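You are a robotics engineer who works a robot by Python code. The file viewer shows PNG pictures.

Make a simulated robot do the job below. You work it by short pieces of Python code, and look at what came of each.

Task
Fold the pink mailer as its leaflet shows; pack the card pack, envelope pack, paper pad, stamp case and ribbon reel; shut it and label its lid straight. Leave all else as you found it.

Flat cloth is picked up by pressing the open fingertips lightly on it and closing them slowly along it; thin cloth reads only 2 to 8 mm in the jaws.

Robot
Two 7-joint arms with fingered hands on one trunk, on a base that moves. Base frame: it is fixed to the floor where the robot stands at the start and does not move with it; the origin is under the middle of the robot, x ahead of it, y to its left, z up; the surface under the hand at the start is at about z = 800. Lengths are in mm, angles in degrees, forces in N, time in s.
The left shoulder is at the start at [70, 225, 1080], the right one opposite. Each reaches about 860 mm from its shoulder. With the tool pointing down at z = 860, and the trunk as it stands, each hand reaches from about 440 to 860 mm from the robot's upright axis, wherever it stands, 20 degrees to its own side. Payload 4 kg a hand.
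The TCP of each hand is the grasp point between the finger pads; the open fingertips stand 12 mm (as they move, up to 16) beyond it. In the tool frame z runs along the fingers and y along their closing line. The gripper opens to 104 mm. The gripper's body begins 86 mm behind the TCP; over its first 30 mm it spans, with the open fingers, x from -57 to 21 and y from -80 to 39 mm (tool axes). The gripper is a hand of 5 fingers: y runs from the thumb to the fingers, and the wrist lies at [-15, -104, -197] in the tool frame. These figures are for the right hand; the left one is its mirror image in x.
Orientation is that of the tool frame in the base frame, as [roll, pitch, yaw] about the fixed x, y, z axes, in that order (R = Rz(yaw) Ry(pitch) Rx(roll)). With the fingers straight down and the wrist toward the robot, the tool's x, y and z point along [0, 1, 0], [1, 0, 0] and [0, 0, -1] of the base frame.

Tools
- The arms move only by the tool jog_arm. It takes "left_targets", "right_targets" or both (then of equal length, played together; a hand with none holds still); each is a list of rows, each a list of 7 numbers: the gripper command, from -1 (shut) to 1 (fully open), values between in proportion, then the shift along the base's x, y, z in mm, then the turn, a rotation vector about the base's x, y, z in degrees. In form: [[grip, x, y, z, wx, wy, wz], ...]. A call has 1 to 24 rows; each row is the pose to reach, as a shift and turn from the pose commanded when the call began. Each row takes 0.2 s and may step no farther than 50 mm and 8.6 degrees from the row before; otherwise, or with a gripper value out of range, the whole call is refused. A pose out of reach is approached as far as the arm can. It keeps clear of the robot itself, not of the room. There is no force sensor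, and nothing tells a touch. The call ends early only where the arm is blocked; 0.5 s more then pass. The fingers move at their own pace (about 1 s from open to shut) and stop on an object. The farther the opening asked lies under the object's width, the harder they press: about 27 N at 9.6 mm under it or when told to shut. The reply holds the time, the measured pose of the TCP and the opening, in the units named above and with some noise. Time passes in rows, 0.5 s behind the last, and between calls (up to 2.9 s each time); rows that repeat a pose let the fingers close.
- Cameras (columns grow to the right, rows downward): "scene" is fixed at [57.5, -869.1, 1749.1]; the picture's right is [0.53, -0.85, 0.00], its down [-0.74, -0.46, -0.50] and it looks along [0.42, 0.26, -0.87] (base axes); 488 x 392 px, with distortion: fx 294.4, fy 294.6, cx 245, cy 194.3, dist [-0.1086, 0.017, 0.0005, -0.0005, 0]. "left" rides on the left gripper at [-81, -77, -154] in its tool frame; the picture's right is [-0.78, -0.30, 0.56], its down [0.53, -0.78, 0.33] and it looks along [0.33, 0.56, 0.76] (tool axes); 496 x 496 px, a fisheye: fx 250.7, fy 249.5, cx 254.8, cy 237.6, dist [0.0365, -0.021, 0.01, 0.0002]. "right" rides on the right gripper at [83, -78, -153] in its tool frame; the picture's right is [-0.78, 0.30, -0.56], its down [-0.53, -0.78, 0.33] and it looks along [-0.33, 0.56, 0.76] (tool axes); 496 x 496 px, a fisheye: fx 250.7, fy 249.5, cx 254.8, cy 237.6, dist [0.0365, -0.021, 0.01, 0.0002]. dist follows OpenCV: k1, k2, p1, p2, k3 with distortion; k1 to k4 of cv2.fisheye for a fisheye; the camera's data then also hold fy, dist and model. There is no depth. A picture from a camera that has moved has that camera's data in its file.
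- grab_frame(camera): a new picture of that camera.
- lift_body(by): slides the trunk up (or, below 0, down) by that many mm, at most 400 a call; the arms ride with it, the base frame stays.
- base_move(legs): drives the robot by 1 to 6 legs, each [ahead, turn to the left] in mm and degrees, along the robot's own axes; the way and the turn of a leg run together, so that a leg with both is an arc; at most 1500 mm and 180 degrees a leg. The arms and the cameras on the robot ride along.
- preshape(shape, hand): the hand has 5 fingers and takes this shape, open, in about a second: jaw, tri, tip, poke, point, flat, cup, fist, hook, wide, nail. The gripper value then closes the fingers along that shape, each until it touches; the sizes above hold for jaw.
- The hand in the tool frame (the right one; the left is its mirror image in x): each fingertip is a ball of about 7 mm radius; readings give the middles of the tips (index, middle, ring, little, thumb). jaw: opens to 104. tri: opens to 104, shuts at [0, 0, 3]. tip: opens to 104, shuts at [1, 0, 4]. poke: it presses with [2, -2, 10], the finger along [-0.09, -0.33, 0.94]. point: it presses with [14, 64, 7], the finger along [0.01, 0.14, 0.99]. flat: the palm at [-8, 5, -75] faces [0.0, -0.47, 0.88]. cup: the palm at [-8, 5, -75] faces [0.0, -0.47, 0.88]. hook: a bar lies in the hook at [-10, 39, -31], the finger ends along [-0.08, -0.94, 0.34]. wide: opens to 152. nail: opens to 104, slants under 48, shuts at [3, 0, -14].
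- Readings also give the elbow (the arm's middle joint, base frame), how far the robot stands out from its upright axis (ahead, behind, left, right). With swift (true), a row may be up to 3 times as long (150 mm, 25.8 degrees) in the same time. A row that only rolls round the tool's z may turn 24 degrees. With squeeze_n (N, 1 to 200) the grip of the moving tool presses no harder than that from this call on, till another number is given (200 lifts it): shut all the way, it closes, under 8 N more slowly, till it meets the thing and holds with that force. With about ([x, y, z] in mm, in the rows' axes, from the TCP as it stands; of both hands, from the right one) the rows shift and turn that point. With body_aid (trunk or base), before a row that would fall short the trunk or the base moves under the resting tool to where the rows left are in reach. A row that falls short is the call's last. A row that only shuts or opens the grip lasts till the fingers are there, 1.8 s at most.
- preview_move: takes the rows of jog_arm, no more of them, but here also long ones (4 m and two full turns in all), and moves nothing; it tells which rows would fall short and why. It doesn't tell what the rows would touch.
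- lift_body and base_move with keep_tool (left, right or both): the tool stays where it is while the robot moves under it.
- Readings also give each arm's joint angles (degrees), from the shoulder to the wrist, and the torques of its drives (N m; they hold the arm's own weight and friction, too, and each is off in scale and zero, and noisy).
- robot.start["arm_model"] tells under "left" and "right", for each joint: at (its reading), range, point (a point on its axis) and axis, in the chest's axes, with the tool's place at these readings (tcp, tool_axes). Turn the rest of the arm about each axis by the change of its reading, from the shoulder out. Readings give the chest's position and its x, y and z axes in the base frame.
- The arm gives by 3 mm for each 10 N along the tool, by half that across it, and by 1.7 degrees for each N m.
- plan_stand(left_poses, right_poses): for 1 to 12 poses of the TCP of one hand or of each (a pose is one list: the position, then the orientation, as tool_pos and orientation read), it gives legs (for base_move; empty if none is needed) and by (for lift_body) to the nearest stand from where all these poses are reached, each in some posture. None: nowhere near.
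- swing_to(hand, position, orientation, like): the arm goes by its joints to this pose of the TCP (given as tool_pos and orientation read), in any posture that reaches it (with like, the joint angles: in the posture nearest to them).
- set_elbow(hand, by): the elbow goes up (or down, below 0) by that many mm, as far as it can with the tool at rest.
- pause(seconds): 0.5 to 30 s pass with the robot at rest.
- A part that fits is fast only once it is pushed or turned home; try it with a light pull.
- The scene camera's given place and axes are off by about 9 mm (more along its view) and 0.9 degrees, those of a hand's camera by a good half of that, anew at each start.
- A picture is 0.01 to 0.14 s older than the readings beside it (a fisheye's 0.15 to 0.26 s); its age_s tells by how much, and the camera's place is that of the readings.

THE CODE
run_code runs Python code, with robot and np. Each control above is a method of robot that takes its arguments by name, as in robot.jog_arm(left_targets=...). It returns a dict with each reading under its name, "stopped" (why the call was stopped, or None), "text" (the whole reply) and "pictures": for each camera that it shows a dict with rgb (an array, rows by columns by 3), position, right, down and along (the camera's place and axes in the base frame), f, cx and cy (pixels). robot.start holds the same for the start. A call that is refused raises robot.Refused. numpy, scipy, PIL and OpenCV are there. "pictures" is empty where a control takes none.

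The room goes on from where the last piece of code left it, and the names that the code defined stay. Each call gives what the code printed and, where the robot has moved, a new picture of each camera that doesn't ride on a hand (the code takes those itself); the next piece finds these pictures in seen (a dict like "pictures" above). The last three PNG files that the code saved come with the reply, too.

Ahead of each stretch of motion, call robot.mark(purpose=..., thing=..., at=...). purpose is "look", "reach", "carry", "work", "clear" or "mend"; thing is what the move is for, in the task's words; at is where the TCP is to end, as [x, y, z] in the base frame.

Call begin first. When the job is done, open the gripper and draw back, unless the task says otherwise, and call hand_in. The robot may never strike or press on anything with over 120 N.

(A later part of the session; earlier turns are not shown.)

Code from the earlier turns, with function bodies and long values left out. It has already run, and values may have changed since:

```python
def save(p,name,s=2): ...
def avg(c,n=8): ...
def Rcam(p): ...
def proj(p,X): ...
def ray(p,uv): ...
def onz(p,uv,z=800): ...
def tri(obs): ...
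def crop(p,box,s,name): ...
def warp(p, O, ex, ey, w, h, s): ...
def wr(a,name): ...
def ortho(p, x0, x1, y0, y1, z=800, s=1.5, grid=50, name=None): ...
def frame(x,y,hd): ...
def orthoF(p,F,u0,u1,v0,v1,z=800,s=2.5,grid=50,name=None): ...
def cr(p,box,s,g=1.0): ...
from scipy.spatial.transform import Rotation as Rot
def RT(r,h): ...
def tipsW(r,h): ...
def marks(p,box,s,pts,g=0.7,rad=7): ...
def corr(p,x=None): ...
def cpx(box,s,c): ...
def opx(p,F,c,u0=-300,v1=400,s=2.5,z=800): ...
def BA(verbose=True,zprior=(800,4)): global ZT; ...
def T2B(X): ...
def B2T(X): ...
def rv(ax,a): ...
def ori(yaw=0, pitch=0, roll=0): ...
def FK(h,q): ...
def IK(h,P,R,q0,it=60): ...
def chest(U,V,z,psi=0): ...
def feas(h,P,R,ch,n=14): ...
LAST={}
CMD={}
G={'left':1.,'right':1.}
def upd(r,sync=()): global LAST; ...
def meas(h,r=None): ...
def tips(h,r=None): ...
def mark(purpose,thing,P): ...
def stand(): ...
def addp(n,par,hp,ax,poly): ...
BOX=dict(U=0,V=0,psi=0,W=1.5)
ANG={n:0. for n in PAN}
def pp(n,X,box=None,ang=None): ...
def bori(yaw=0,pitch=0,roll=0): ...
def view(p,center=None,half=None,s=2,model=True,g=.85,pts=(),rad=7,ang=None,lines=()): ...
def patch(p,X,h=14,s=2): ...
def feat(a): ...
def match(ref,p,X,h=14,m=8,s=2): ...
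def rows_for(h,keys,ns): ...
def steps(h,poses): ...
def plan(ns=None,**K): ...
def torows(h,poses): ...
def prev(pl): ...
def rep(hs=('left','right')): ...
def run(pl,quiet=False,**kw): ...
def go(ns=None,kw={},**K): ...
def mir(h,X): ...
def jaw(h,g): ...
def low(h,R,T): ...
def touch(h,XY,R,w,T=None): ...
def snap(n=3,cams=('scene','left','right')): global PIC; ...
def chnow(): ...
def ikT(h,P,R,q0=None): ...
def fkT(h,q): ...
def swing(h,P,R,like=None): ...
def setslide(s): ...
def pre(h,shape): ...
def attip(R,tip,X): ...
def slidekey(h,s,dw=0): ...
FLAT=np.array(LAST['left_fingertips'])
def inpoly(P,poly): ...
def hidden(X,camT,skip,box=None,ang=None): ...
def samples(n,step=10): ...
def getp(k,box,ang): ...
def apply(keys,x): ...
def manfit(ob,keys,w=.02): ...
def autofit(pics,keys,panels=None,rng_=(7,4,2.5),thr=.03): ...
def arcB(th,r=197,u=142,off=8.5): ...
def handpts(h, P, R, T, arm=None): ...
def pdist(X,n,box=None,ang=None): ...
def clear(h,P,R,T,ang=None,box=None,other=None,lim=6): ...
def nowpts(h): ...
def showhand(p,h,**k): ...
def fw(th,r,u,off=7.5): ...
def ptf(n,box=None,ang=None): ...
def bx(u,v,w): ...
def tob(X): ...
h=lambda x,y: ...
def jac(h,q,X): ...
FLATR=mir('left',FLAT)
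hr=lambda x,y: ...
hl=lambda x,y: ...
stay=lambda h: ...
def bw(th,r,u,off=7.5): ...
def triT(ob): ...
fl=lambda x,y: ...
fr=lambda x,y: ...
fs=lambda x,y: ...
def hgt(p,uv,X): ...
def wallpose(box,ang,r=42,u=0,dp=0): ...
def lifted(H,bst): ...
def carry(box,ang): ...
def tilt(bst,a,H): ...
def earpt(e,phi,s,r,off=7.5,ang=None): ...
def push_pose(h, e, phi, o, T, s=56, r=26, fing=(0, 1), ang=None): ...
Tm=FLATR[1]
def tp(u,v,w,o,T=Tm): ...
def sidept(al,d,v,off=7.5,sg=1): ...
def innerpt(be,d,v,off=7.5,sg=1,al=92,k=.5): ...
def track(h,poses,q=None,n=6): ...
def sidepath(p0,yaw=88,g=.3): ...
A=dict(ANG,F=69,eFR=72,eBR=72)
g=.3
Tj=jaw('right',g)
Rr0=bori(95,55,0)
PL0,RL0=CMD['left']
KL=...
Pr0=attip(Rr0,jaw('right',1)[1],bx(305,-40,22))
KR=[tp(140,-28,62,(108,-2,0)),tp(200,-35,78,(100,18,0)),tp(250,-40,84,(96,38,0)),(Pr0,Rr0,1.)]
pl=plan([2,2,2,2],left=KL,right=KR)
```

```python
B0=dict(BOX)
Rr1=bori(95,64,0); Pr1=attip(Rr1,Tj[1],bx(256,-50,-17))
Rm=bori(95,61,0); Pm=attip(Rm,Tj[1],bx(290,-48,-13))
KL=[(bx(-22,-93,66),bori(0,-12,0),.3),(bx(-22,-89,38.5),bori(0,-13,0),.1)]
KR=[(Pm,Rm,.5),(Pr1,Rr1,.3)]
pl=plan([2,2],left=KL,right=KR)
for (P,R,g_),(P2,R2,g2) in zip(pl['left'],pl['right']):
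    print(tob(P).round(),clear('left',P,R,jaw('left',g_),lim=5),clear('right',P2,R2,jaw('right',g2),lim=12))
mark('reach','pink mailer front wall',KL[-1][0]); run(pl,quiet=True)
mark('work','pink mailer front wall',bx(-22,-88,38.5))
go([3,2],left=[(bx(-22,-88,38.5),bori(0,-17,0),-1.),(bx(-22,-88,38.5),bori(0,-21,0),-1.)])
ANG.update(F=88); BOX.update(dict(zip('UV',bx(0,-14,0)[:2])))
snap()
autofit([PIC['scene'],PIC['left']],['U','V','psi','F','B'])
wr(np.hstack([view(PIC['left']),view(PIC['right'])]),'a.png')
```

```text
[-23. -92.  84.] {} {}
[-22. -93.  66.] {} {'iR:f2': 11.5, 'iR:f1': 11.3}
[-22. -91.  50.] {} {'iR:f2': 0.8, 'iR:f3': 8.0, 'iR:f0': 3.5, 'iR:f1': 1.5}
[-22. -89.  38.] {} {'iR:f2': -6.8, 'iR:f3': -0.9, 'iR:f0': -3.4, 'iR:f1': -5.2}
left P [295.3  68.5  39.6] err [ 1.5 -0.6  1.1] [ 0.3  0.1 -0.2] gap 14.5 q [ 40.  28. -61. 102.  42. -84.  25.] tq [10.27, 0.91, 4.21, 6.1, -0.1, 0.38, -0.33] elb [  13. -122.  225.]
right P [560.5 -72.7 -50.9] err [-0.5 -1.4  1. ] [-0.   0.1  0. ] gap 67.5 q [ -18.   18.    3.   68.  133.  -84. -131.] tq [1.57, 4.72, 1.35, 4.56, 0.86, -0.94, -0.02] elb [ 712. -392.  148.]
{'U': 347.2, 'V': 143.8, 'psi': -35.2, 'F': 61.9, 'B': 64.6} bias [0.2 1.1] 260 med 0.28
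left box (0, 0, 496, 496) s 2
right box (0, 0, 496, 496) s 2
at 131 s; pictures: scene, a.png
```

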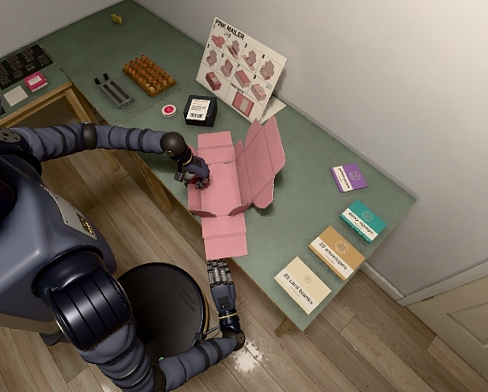

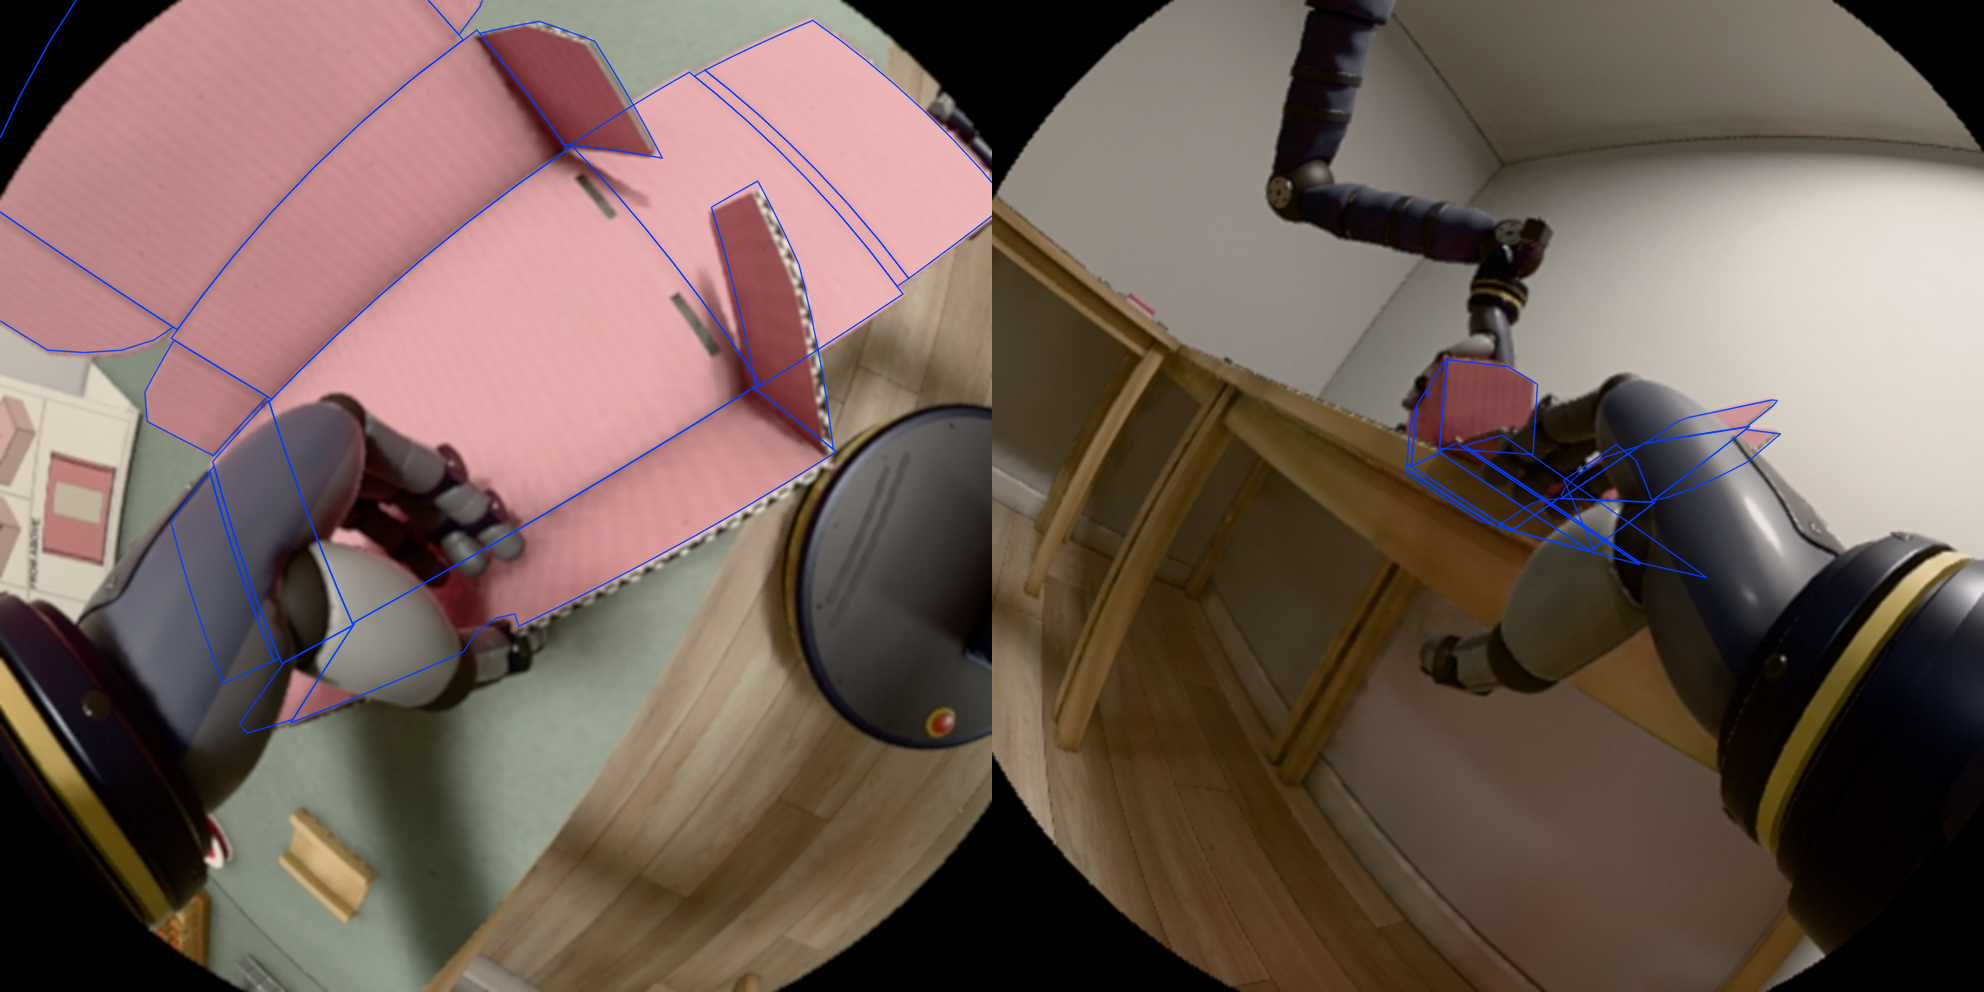

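```python
print(LAST['left_fingertips']); print(tob(tips('left')).round(1)); print(tob(tips('right')).round(1))
Rw,tw=ptf('F'); print(((tips('left')-tw)@Rw).round(1))
print(LAST['text'][:1500])
wr(np.hstack([view(PIC['left'],center=(250,290),half=90,s=5,model=False,g=.7),view(PIC['right'],center=(260,230),half=90,s=5,model=False,g=.6)]),'a.png')
wr(view(PIC['scene'],center=bx(50,0,0),half=90,s=6,model=True),'b.png')
```

```text
[[-5.4, 14.1, 4.8], [11.7, 17.7, 4.0], [27.5, 15.7, 0.0], [43.0, 14.0, -12.6], [0.5, -18.5, 3.7]]
[[   6.   -79.8   30.1]
 [ -11.2  -76.7   29.6]
 [ -26.9  -77.7   34.1]
 [ -42.5  -75.3   46.6]
 [   1.1 -110.1   42.7]]
[[277.5 -62.6 -15.9]
 [276.3 -45.8 -15.4]
 [277.5 -29.3 -13.5]
 [286.5 -12.3  -6.4]
 [314.8 -51.8 -89.9]]
[[   6.  -102.4    8.6]
 [ -11.2 -100.5   11.1]
 [ -26.9 -104.9   12.4]
 [ -42.5 -114.8   20.4]
 [   1.1 -127.8  -12.2]]
time_s: 130.9
left_tool_pos: [423.2, -420.1, 839.6]
left_orientation: [-159.2, -0.2, 41.5]
left_finger_gap: 14.5
left_shape: jaw
left_fingertips: [[-5.4, 14.1, 4.8], [11.7, 17.7, 4.0], [27.5, 15.7, 0.0], [43.0, 14.0, -12.6], [0.5, -18.5, 3.7]]
left_joint angles: [40.4, 28.2, -60.7, 102.2, 41.7, -83.8, 24.6]
left_joint torques: [10.27, 0.91, 4.21, 6.1, -0.1, 0.38, -0.33]
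left_elbow: [312.8, -97.5, 1024.8]
right_tool_pos: [217.8, -639.3, 749.1]
right_orientation: [115.9, -0.1, 136.7]
right_finger_gap: 67.5
right_shape: jaw
right_fingertips: [[6.0, 41.3, 4.9], [-10.8, 41.4, 3.9], [-27.0, 41.7, 0.2], [-42.8, 43.3, -12.8], [-0.3, -42.0, 2.7]]
right_joint angles: [-18.5, 17.9, 3.3, 67.8, 132.6, -83.8, -130.9]
right_joint torques: [1.57, 4.72, 1.35, 4.56, 0.86, -0.94, -0.02]
right_elbow: [-129.6, -702.1, 947.6]
left joints allow a turn about the tool's z of: [170.0, -60.0]
trunk travel left (down, up): [-745.0, 195.0]
robot x, y, heading: [-38.7, -386.3, -14.0]
stands out: [534.0, 270.0, 440.0, 443.0]
chest position: [-38.2, -387.0, 1250.4]
chest axes: [[0.9705, -0.2412, 0.0], [0.2412, 0.9705, 0.0], [0.0, 0.0, 1.0]]
left box (160, 200, 340, 380) s 5
right box (170, 140, 350, 320) s 5
scene box (130, 108, 310, 288) s 6
at 131 s; pictures: a.png, b.png
```

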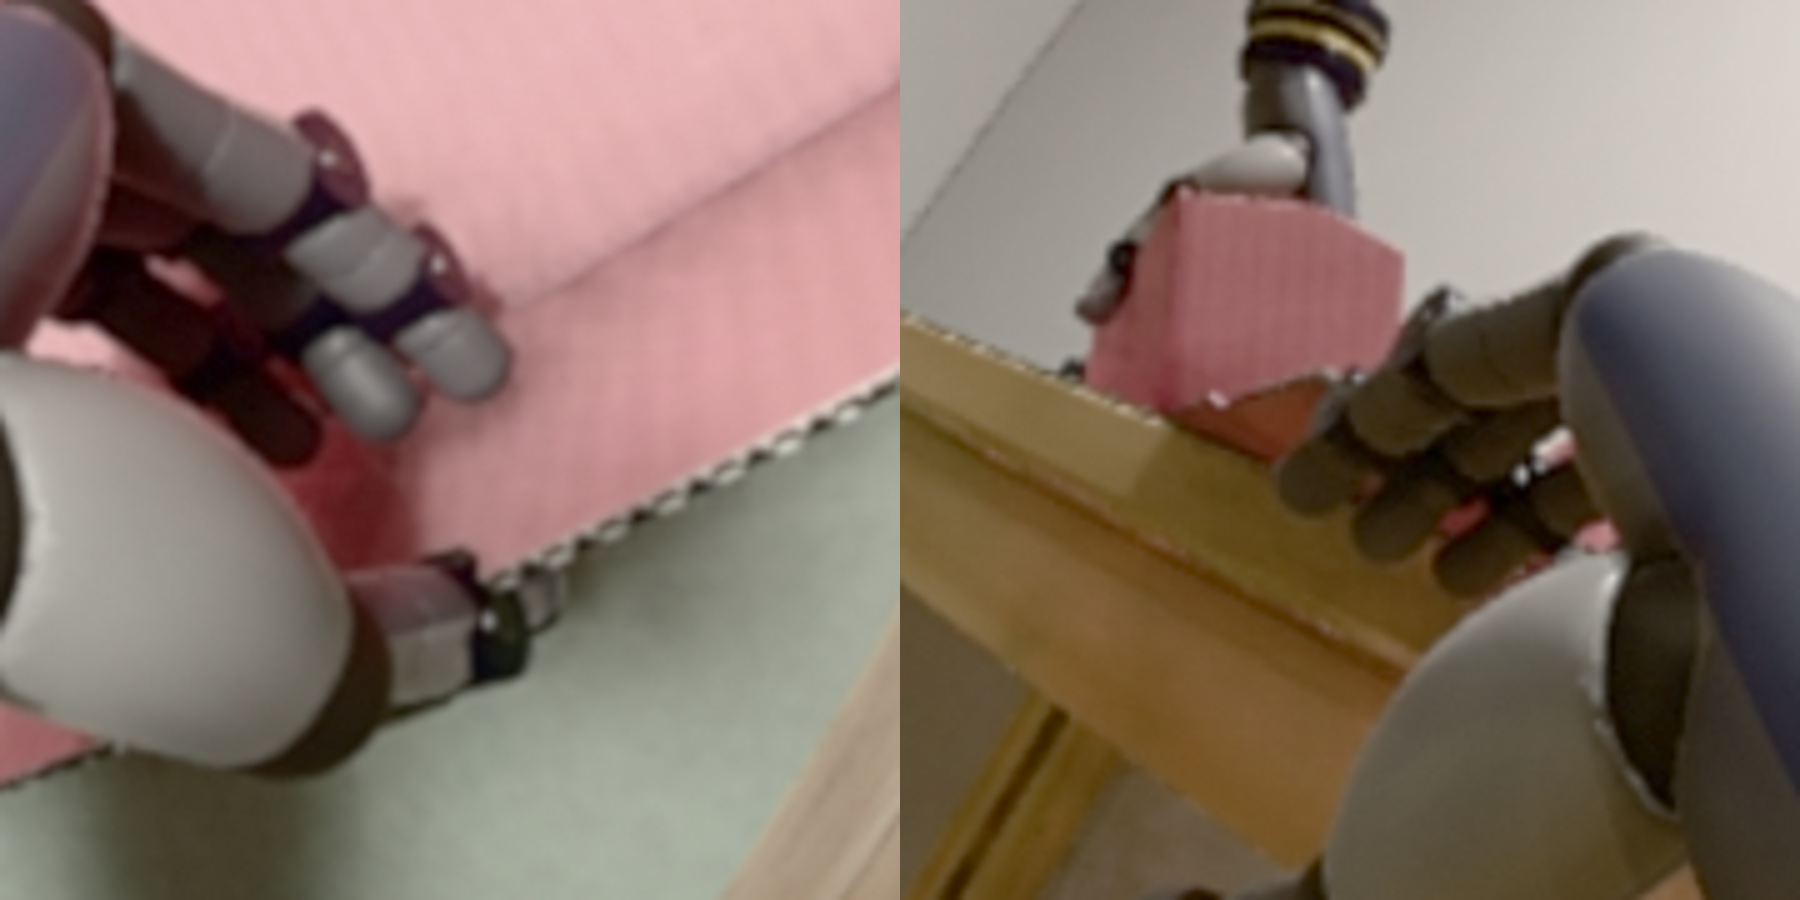

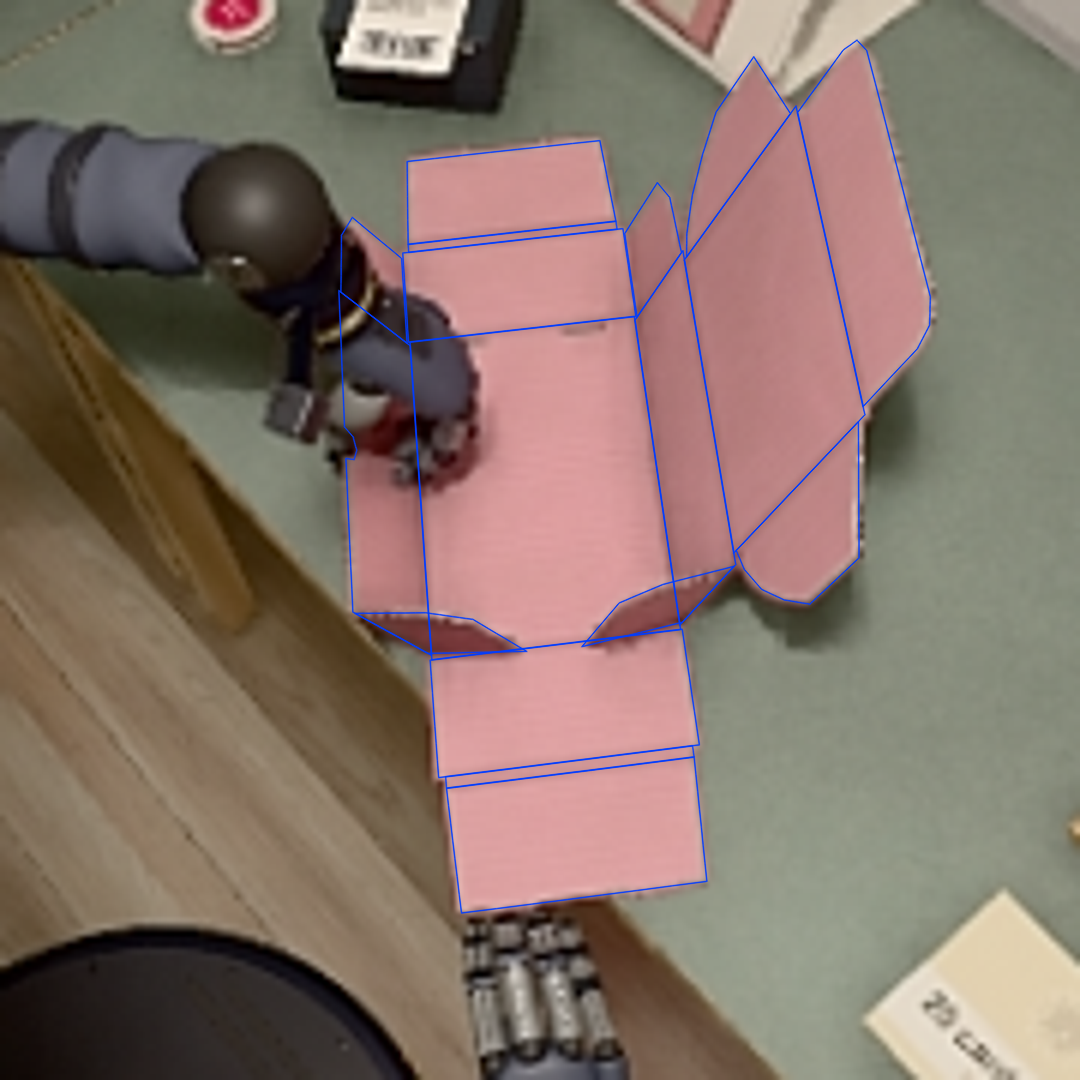

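```python
def wp(th,r,u=-25): t=np.radians(th); return bx(u,-74-r*np.cos(t),1+r*np.sin(t))
To=jaw('right',1)
Rr1=bori(95,70,0); Pr1=attip(Rr1,To[1],bx(285,-52,-40))
KL=[(wp(62,43,-10),bori(0,-2,0),-.1),(wp(62,42),bori(0,22,0),-.3)]
KR=[(attip(bori(95,67,0),To[1],bx(287,-50,-22)),bori(95,67,0),.8),(Pr1,Rr1,1.)]
pl=plan([3,3],left=KL,right=KR)
for (P,R,g_),(P2,R2,g2) in zip(pl['left'],pl['right']):
    print(tob(P).round(),clear('left',P,R,jaw('left',g_),lim=3),clear('right',P2,R2,jaw('right',g2),lim=8))
r=prev(pl)
```

```text
[ -3. -93.  39.] {'F:th': -3.8, 'F:f0': 1.8, 'F:f1': 1.3} {}
[ -6. -93.  39.] {} {}
[-10. -94.  39.] {} {}
[-14. -94.  39.] {} {}
[-19. -94.  39.] {} {}
[-23. -94.  38.] {} {}
[-25. -94.  38.] {} {}
7 rows: every row is in reach
left fingertips at the last pose, as now bent (base frame): [[446.0, -416.0, 839.0], [461.0, -407.0, 841.0], [473.0, -395.0, 844.0], [480.0, -380.0, 855.0], [431.0, -389.0, 827.0]]
right fingertips at the last pose, as now bent (base frame): [[214.0, -624.0, 743.0], [226.0, -636.0, 743.0], [234.0, -650.0, 745.0], [237.0, -670.0, 751.0], [197.0, -649.0, 665.0]]
at 131 s; pictures: scene
```

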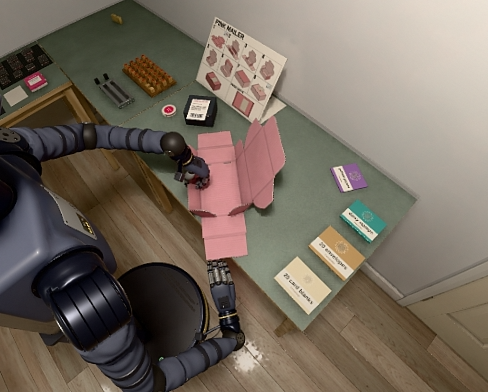

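```python
KL=[(wp(62,43,0),bori(0,-8,0),-.1),(wp(62,42),bori(0,22,0),-.35)]
pl=plan([2,4],left=KL,right=KR)
mark('mend','pink mailer front wall',KL[-1][0]); run(pl,quiet=True)
r=upd(robot.jog_arm(left_targets=[[-1,0,0,0,0,0,0]])); G['left']=-1.; print(r['left_finger_gap'],r['left_fingertips'])
mark('work','pink mailer front wall',wp(92,39))
go([3,3],left=[(wp(77,41),bori(0,2,0),-1.),(wp(92,39),bori(0,-17,0),-1.)])
print(LAST['left_fingertips'])
ANG.update(F=88); snap()
autofit([PIC['scene'],PIC['left']],['U','V','psi','F','B'])
wr(np.hstack([view(PIC['left']),view(PIC['right'])]),'a.png')
```

```text
0.0 [[-7.6, 2.2, 3.7], [11.0, 3.6, 2.0], [27.4, 3.0, 0.8], [42.1, 1.4, -13.9], [-1.0, -10.7, 2.5]]
left P [285.1  98.1  41.3] err [ 0.2 -0.8  1.3] [ 0.3 -0.1 -0.3] gap 0.0 q [ 43.  31. -62.  99.  44. -76.  21.] tq [10.63, 1.89, 4.66, 5.45, -0.41, 0.1, -0.39] elb [   2. -116.  241.]
right P [564.5 -85.6 -95.1] err [-0.8 -1.1 -1. ] [ 0.1  0.2 -0.2] gap 100.1 q [  -9.   15.    2.   43.  135.  -98. -143.] tq [2.6, 4.71, 0.46, 3.06, 0.66, -1.06, -0.02] elb [ 696. -343.  134.]
[[-6.8, 2.3, 4.1], [10.3, 3.0, 2.4], [27.1, 1.5, 1.2], [42.2, 0.6, -12.9], [-0.6, -9.2, 3.0]]
{'U': 342.4, 'V': 141.1, 'psi': -32.8, 'F': 94.2, 'B': 64.5} bias [0.2 0.3] 330 med 0.34
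left box (0, 0, 496, 496) s 2
right box (0, 0, 496, 496) s 2
at 136 s; pictures: scene, a.png
```

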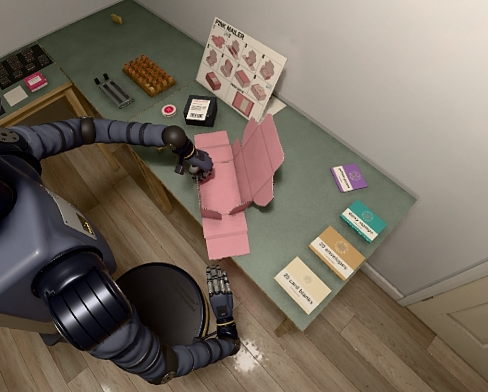

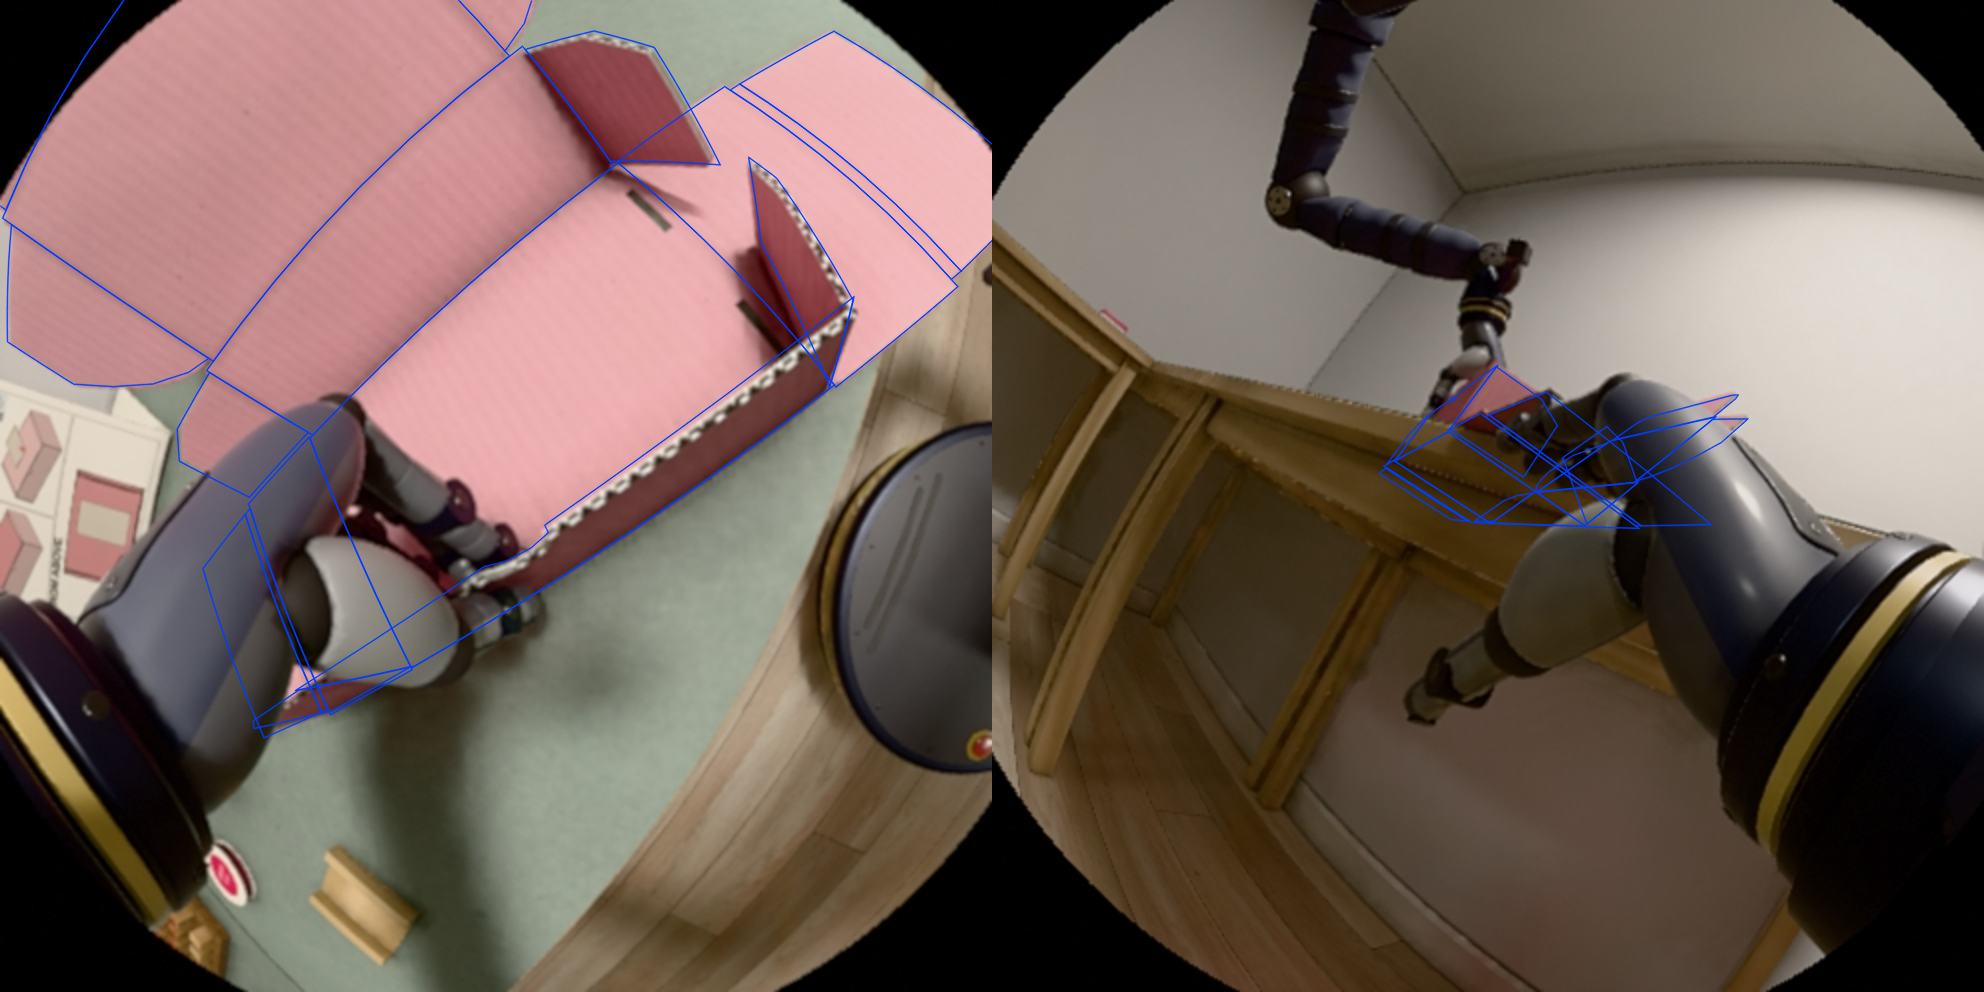

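```python
ANG.update(F=92.5)
def rk(X,pit,g=1.,yaw=95,h='right',f=1):
    R=bori(yaw,pit,0); return (attip(R,jaw(h,g)[f],X),R,g)
K=[rk(bx(247,-52,-38),70),rk(sidept(15,133,-52,22),66),rk(sidept(45,137,-46,12),55)]
pl=plan([3,3,4],right=K)
print([{k:v for k,v in clear('right',P,R,To,lim=5).items() if 'table' in k} for P,R,_ in pl['right']])
mark('work','pink mailer right side wall',K[-1][0]); run(pl)
ANG.update(sR=45); snap()
wr(np.hstack([view(PIC['left']),view(PIC['right'])]),'a.png')
```

```text
[{}, {}, {}, {}, {}, {}, {}, {}, {}, {}]
left P [284.4  99.2  43. ] err [-0.6  0.3  3. ] [ 0.9 -0.4 -0.2] gap 0.0 q [ 43.  31. -62. 100.  44. -76.  21.] tq [10.35, 0.48, 3.38, 4.97, -0.15, -0.08, -0.41] elb [  -0. -118.  245.]
right P [532.1 -44.9  44.3] err [ 1.1 -0.8  0.9] [-0.1 -0.   0.1] gap 96.7 q [ -27.   24.    2.  102.  125.  -60. -109.] tq [1.3, 4.68, 1.61, 6.53, 1.22, -0.48, -0.05] elb [ 746. -431.  172.]
left box (0, 0, 496, 496) s 2
right box (0, 0, 496, 496) s 2
at 139 s; pictures: scene, a.png
```

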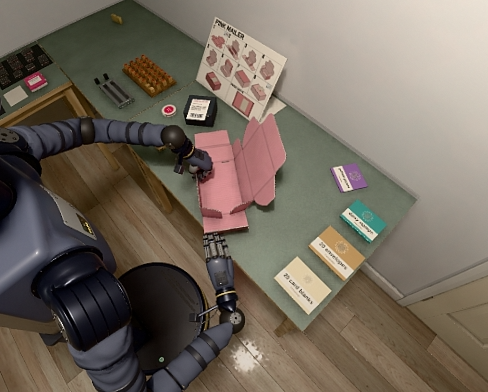

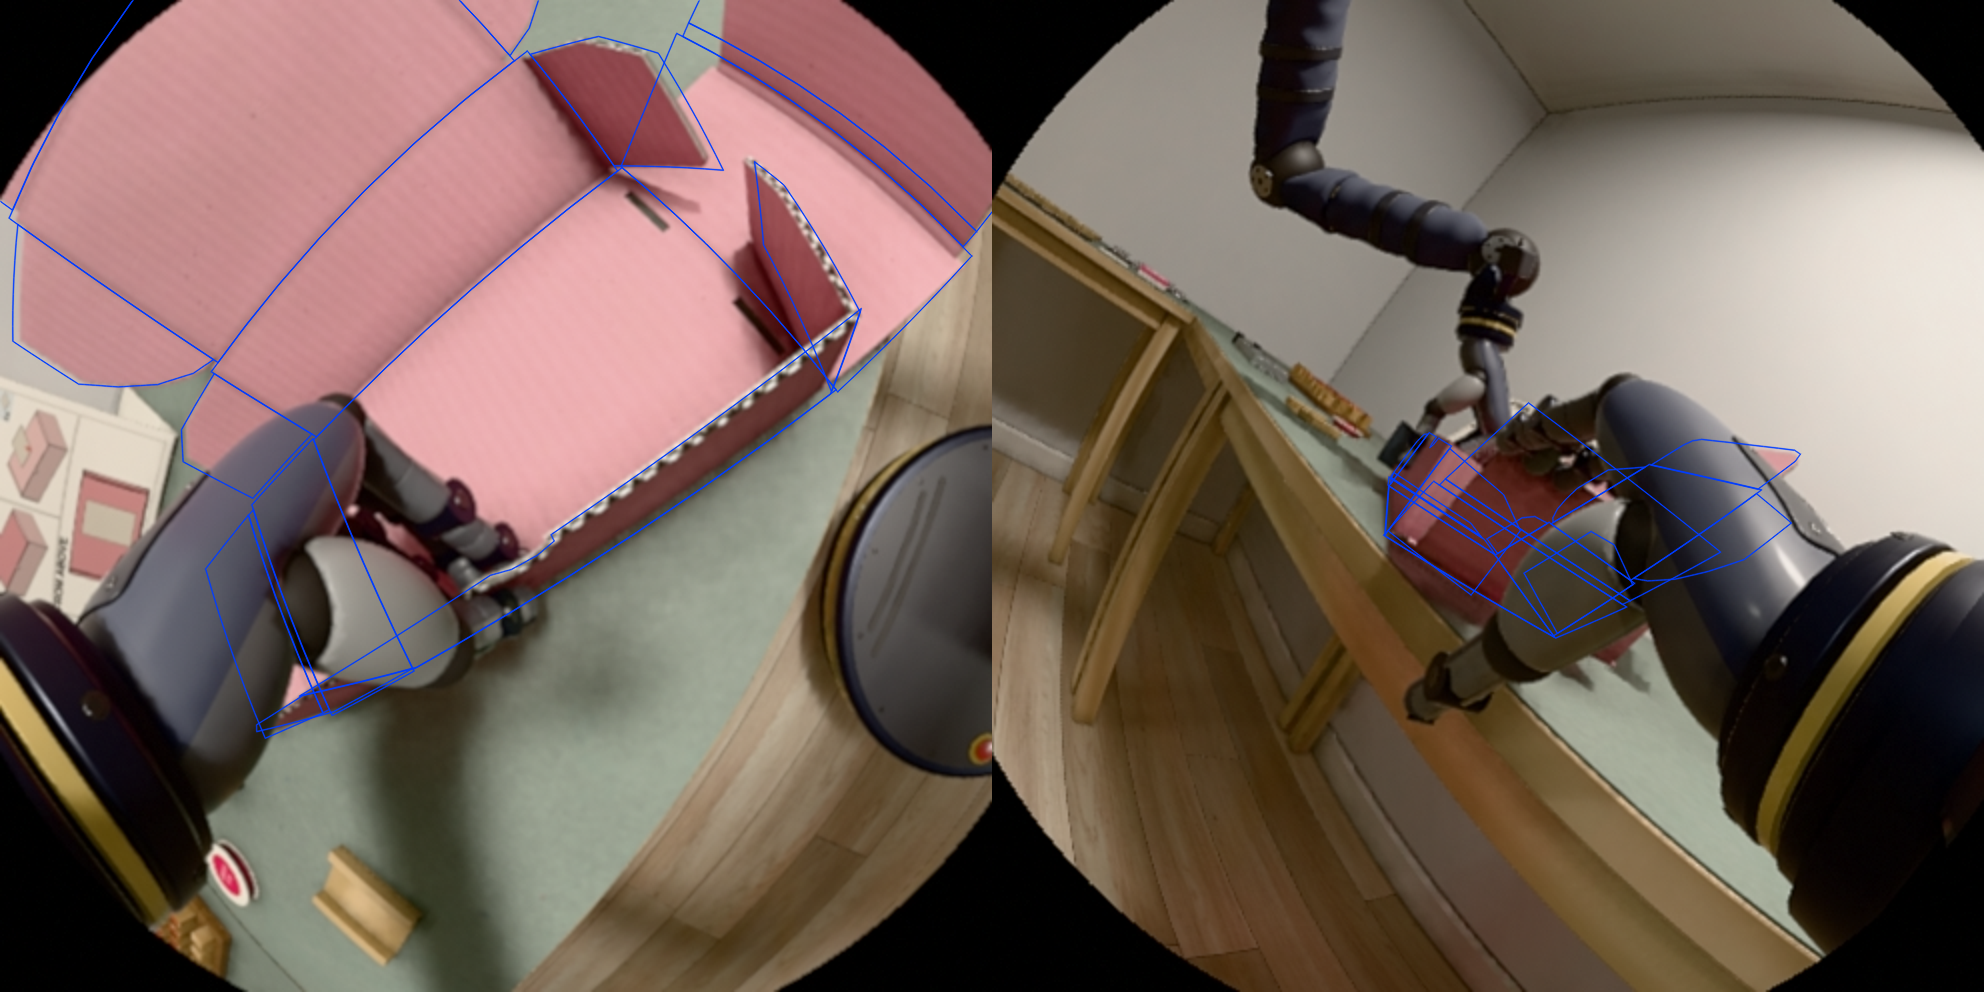

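```python
ANG.update(sR=5,pR=65,iR=0)
print(tob(tips('right')).round(1))
wr(np.hstack([view(PIC['left'],center=(390,110),half=110,s=4,model=False),view(PIC['right'],center=(270,260),half=110,s=4,model=False,g=.65)]),'a.png')
wr(np.hstack([view(PIC['scene'],center=bx(150,0,40),half=45,s=10,model=False),view(PIC['scene'],center=bx(150,0,40),half=45,s=10,model=True)]),'b.png')
```

```text
[[224.3 -63.5  91.1]
 [222.5 -46.3  91.6]
 [222.4 -30.1  92.2]
 [239.3 -11.9 102. ]
 [291.8 -51.2  -5.1]]
left box (280, 0, 500, 220) s 4
right box (160, 150, 380, 370) s 4
scene box (177, 173, 267, 263) s 10
scene box (177, 173, 267, 263) s 10
at 139 s; pictures: a.png, b.png
```

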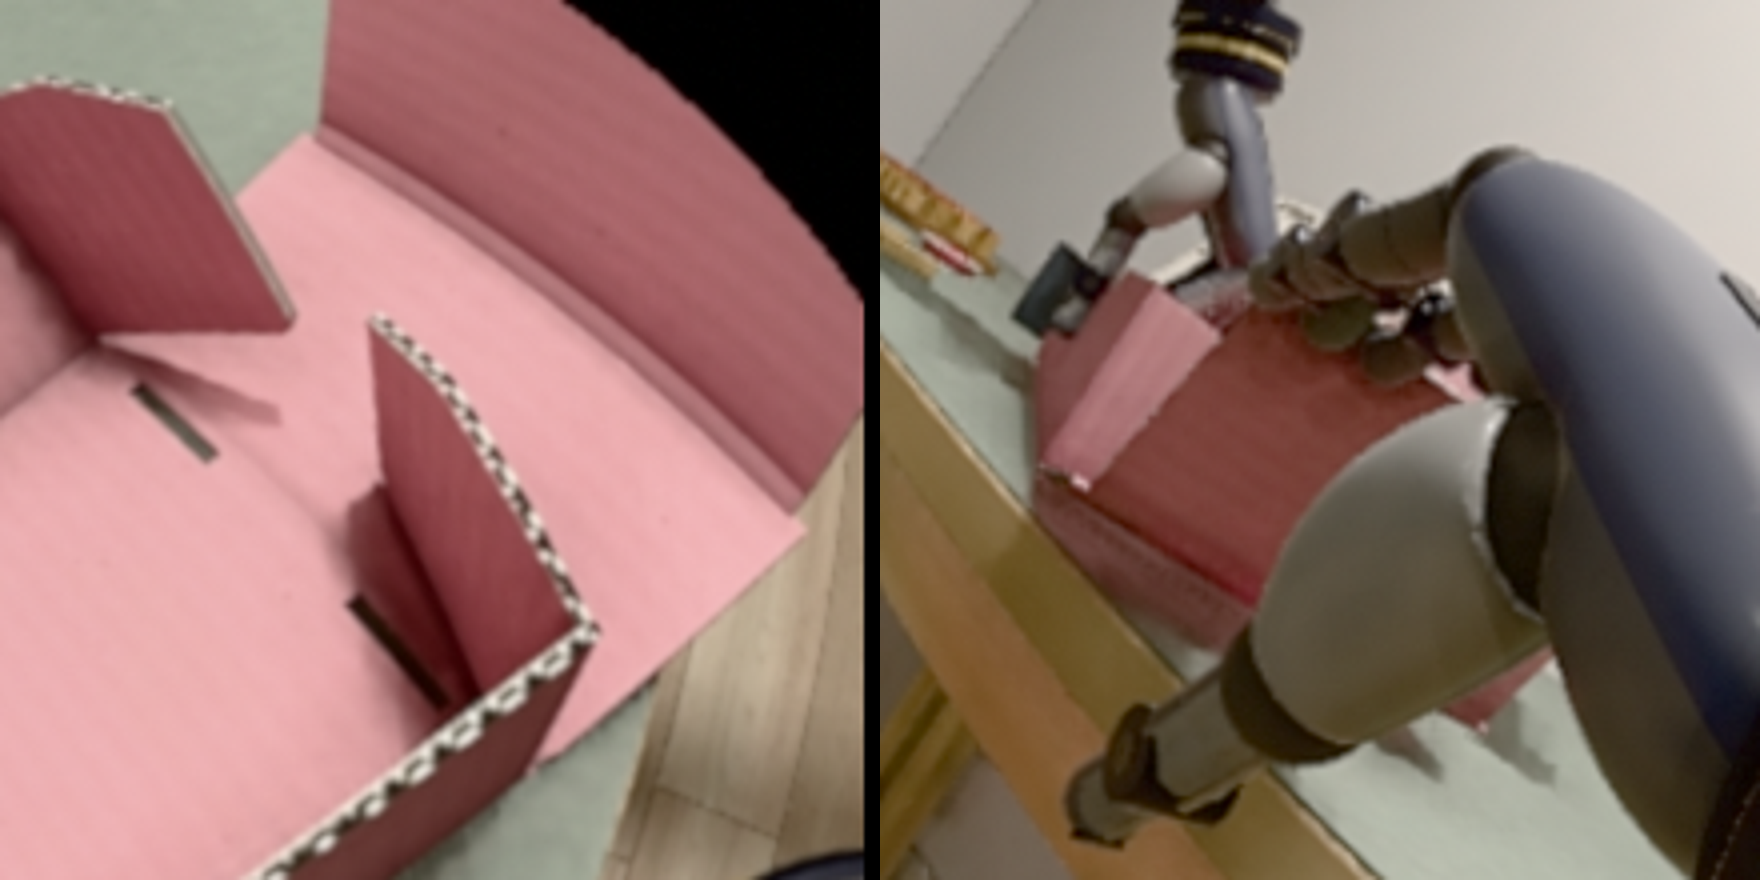

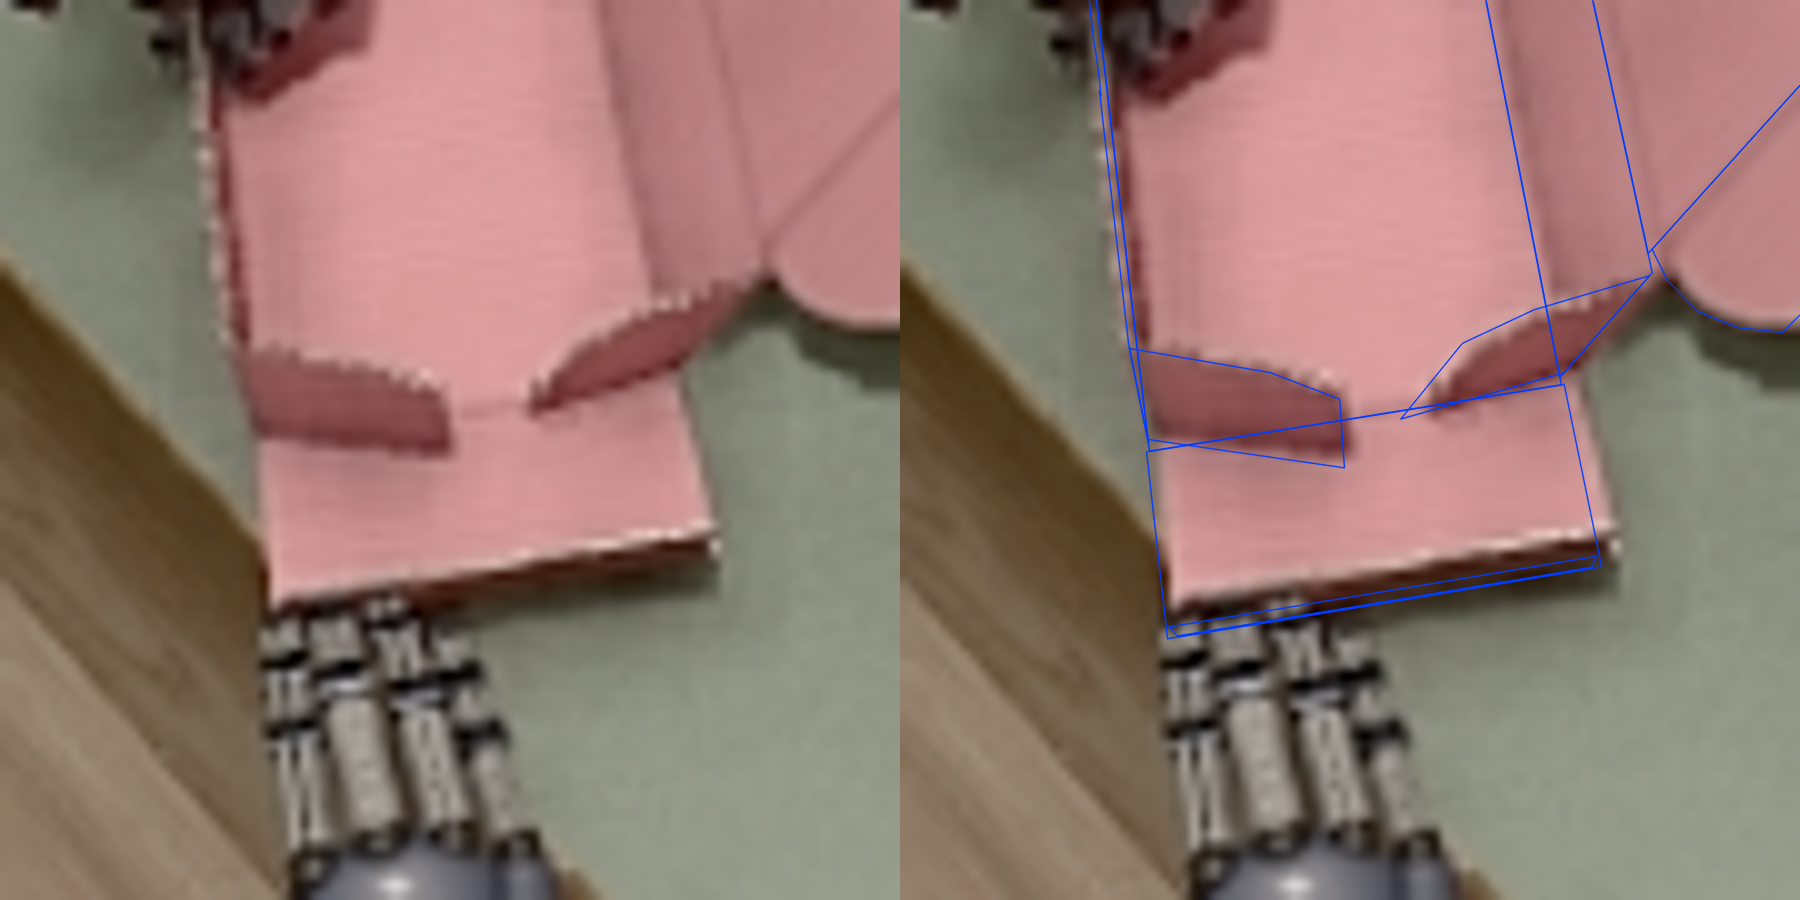

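```python
cl=lambda x,y:cpx((280,0),4,(x,y)); cr_=lambda x,y:cpx((160,150),4,(x-880,y)); cs=lambda x,y:cpx((177,173),10,(x,y))
L_,R_,S_=PIC['left'],PIC['right'],PIC['scene']
ob=[(L_,'sR',(190,75),cl(308,133)),(L_,'sR',(190,-75),cl(803,535)),(L_,'sR',(115.5,-75),cl(530,775)),(L_,'eBR',(183,77.5),cl(287,330)),(L_,'eBR',(183,131.5),cl(168,103)),(L_,'eFR',(183,-77.5),cl(385,485)),(L_,'eFR',(183,-131.5),cl(376,318)),(L_,'F',(112.5,-149),cl(592,632)),(L_,'base',(112.5,74),cl(98,345)),
(S_,'iR',(271,68),cs(712,525)),(S_,'iR',(271,-68),cs(278,607)),(S_,'B',(112.5,149),cs(760,268)),(S_,'F',(112.5,-149),cs(240,352)),(R_,'sR',(190,-75),cr_(1078,490)),(R_,'F',(112.5,-149),cr_(1145,275)),(L_,'B',(-112.5,149),hl(207,372)),(L_,'B',(112.5,149),hl(524,50))]
manfit(ob,['U','V','psi','W','ry','rx','F','B','sR','pR','eFR','eBR'],w=.05)
print(pp('iR',(271,0))[2],tob(pp('iR',(271,0))),tob(pp('sR',(190,0))),tob(pp('base',(115,0))))
wr(np.hstack([view(PIC['left']),view(PIC['right'])]),'a.png')
```

```text
{'U': 342.1, 'V': 145.1, 'psi': -32.6, 'W': 1.1, 'ry': 0.4, 'rx': -0.1, 'F': 88.8, 'B': 63.3, 'sR': 15.3, 'pR': 53.8, 'eFR': 72.6, 'eBR': 73.0} [-1.9  0.4 -0.5  1.   1.1  0.1  3.1  1.4 -1.1  0.3 -0.3 -2.1 -0.5 -0.4  1.4 -0.1  0.1 -0.8 -0.5  0.5 -0.2 -0.5  0.5 -0.2 -1.5 -1.  -2.6 -1.6  2.2  3.8  0.3
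 -1.7 -2.7  1.3]
95.01295150971939 [216.9   0.1  95. ] [187.5   0.   19.5] [115.   -0.    0.4]
left box (0, 0, 496, 496) s 2
right box (0, 0, 496, 496) s 2
at 139 s; pictures: a.png
```

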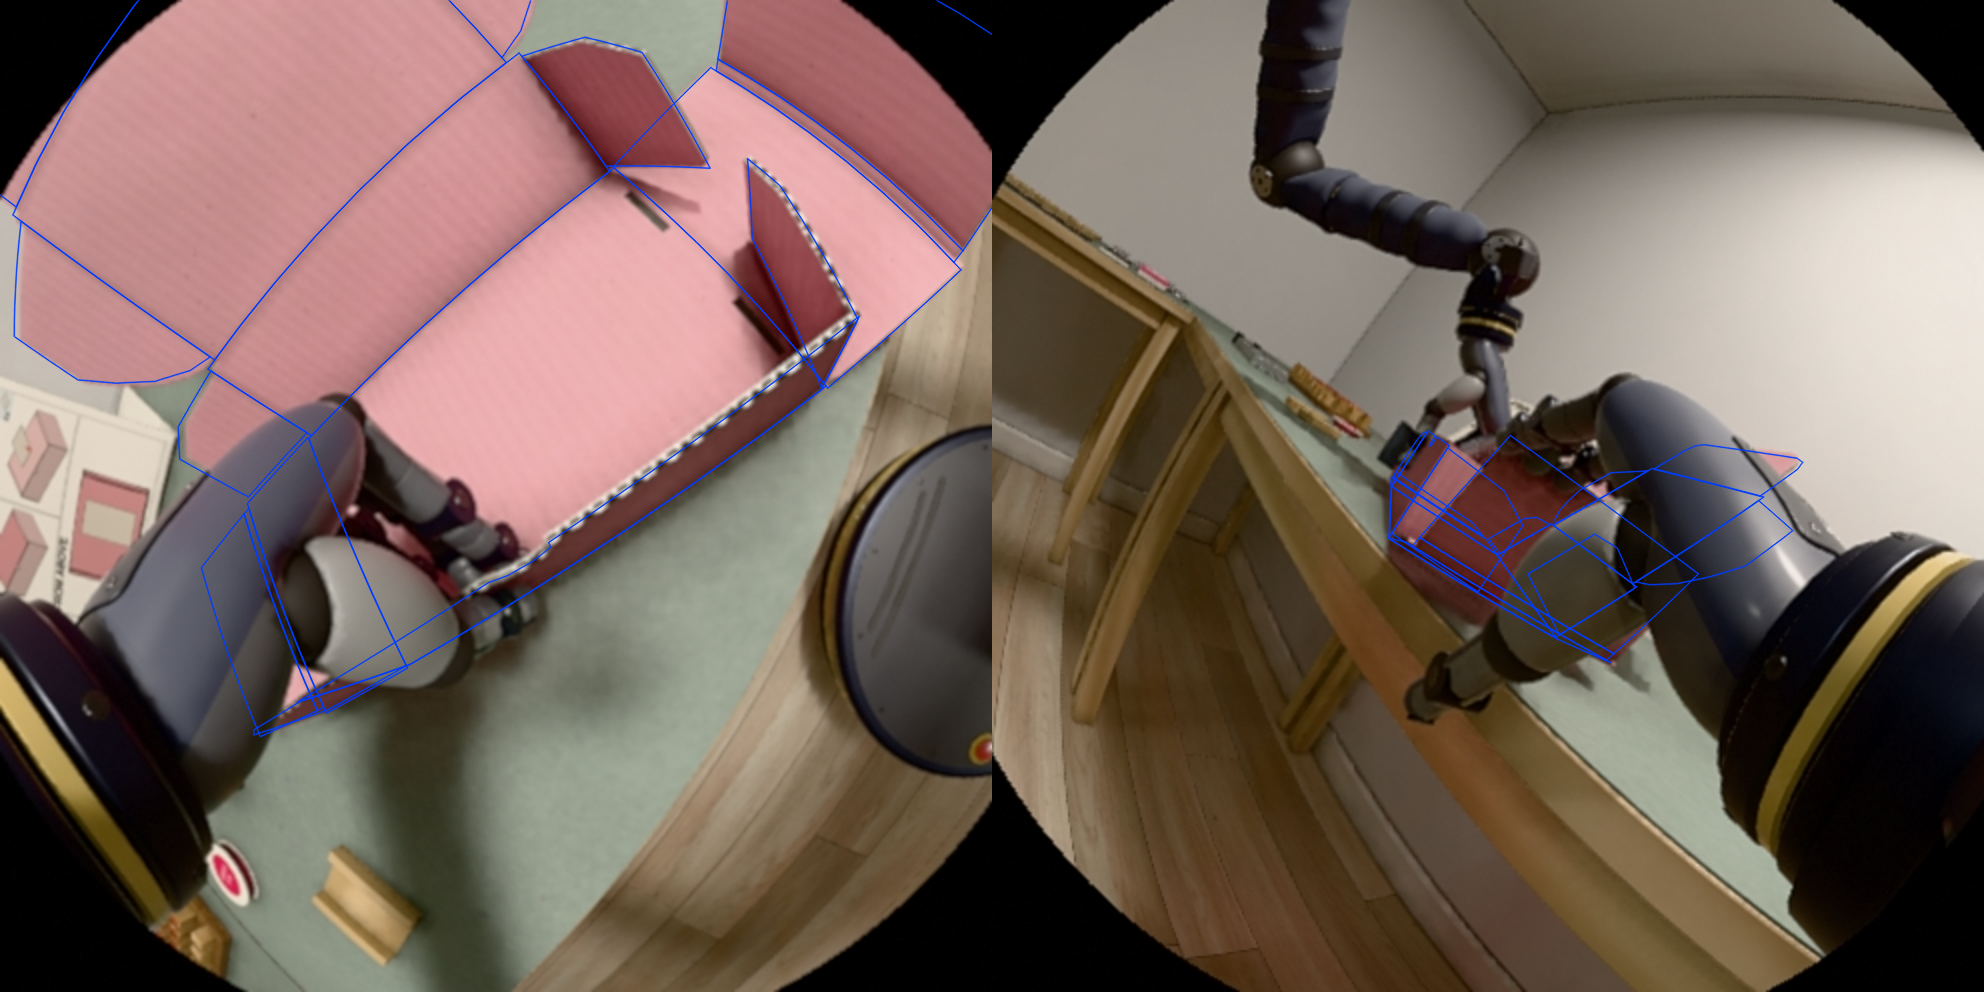

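```python
BOX.update(W=1,ry=0,rx=0)
def sp(al,be,d,v,off=7.5,sg=1):
    b=np.radians(be); a=74.5+d*np.cos(b)+off*np.sin(b); n=d*np.sin(b)-off*np.cos(b); t=np.radians(al)
    return bx(sg*(115.5+a*np.cos(t)-n*np.sin(t)),v,1+a*np.sin(t)+n*np.cos(t))
K=[rk(bx(218,-46,58),55),rk(sp(20,42,19,-46),54),rk(sp(45,42,20,-44),46),rk(sp(68,42,24,-42),38)]
print([tob(k[0]+k[1]@To[1]).round() for k in K])
pl=plan([2,2,2,2],right=K)
print([{k:v for k,v in clear('right',P,R,To,lim=8).items() if 'table' in k} for P,R,_ in pl['right']])
mark('work','pink mailer right side wall',K[-1][0]); run(pl)
ANG.update(sR=68,pR=21,iR=21,eFR=85,eBR=80); snap()
wr(np.hstack([view(PIC['left']),view(PIC['right'])]),'a.png')
```

```text
[array([218., -46.,  58.]), array([201., -46.,  40.]), array([177., -44.,  73.]), array([142., -42.,  95.])]
[{}, {}, {}, {}, {}, {}, {}, {}]
left P [284.   98.8  40.6] err [-1.  -0.1  0.6] [ 0.2 -0.  -0.2] gap 0.0 q [ 43.  31. -62.  99.  44. -76.  21.] tq [11.76, 0.22, 4.49, 5.64, -0.21, 0.25, -0.47] elb [  -0. -117.  244.]
right P [478.8   0.5  62.3] err [ 1.1 -0.3  0.3] [-0.2  0.  -0. ] gap 101.7 q [-15.  36. -16. 114.  97. -37. -74.] tq [4.2, 4.74, 3.16, 6.29, 0.76, 0.12, -0.07] elb [ 798. -358.  183.]
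left box (0, 0, 496, 496) s 2
right box (0, 0, 496, 496) s 2
at 141 s; pictures: scene, a.png
```

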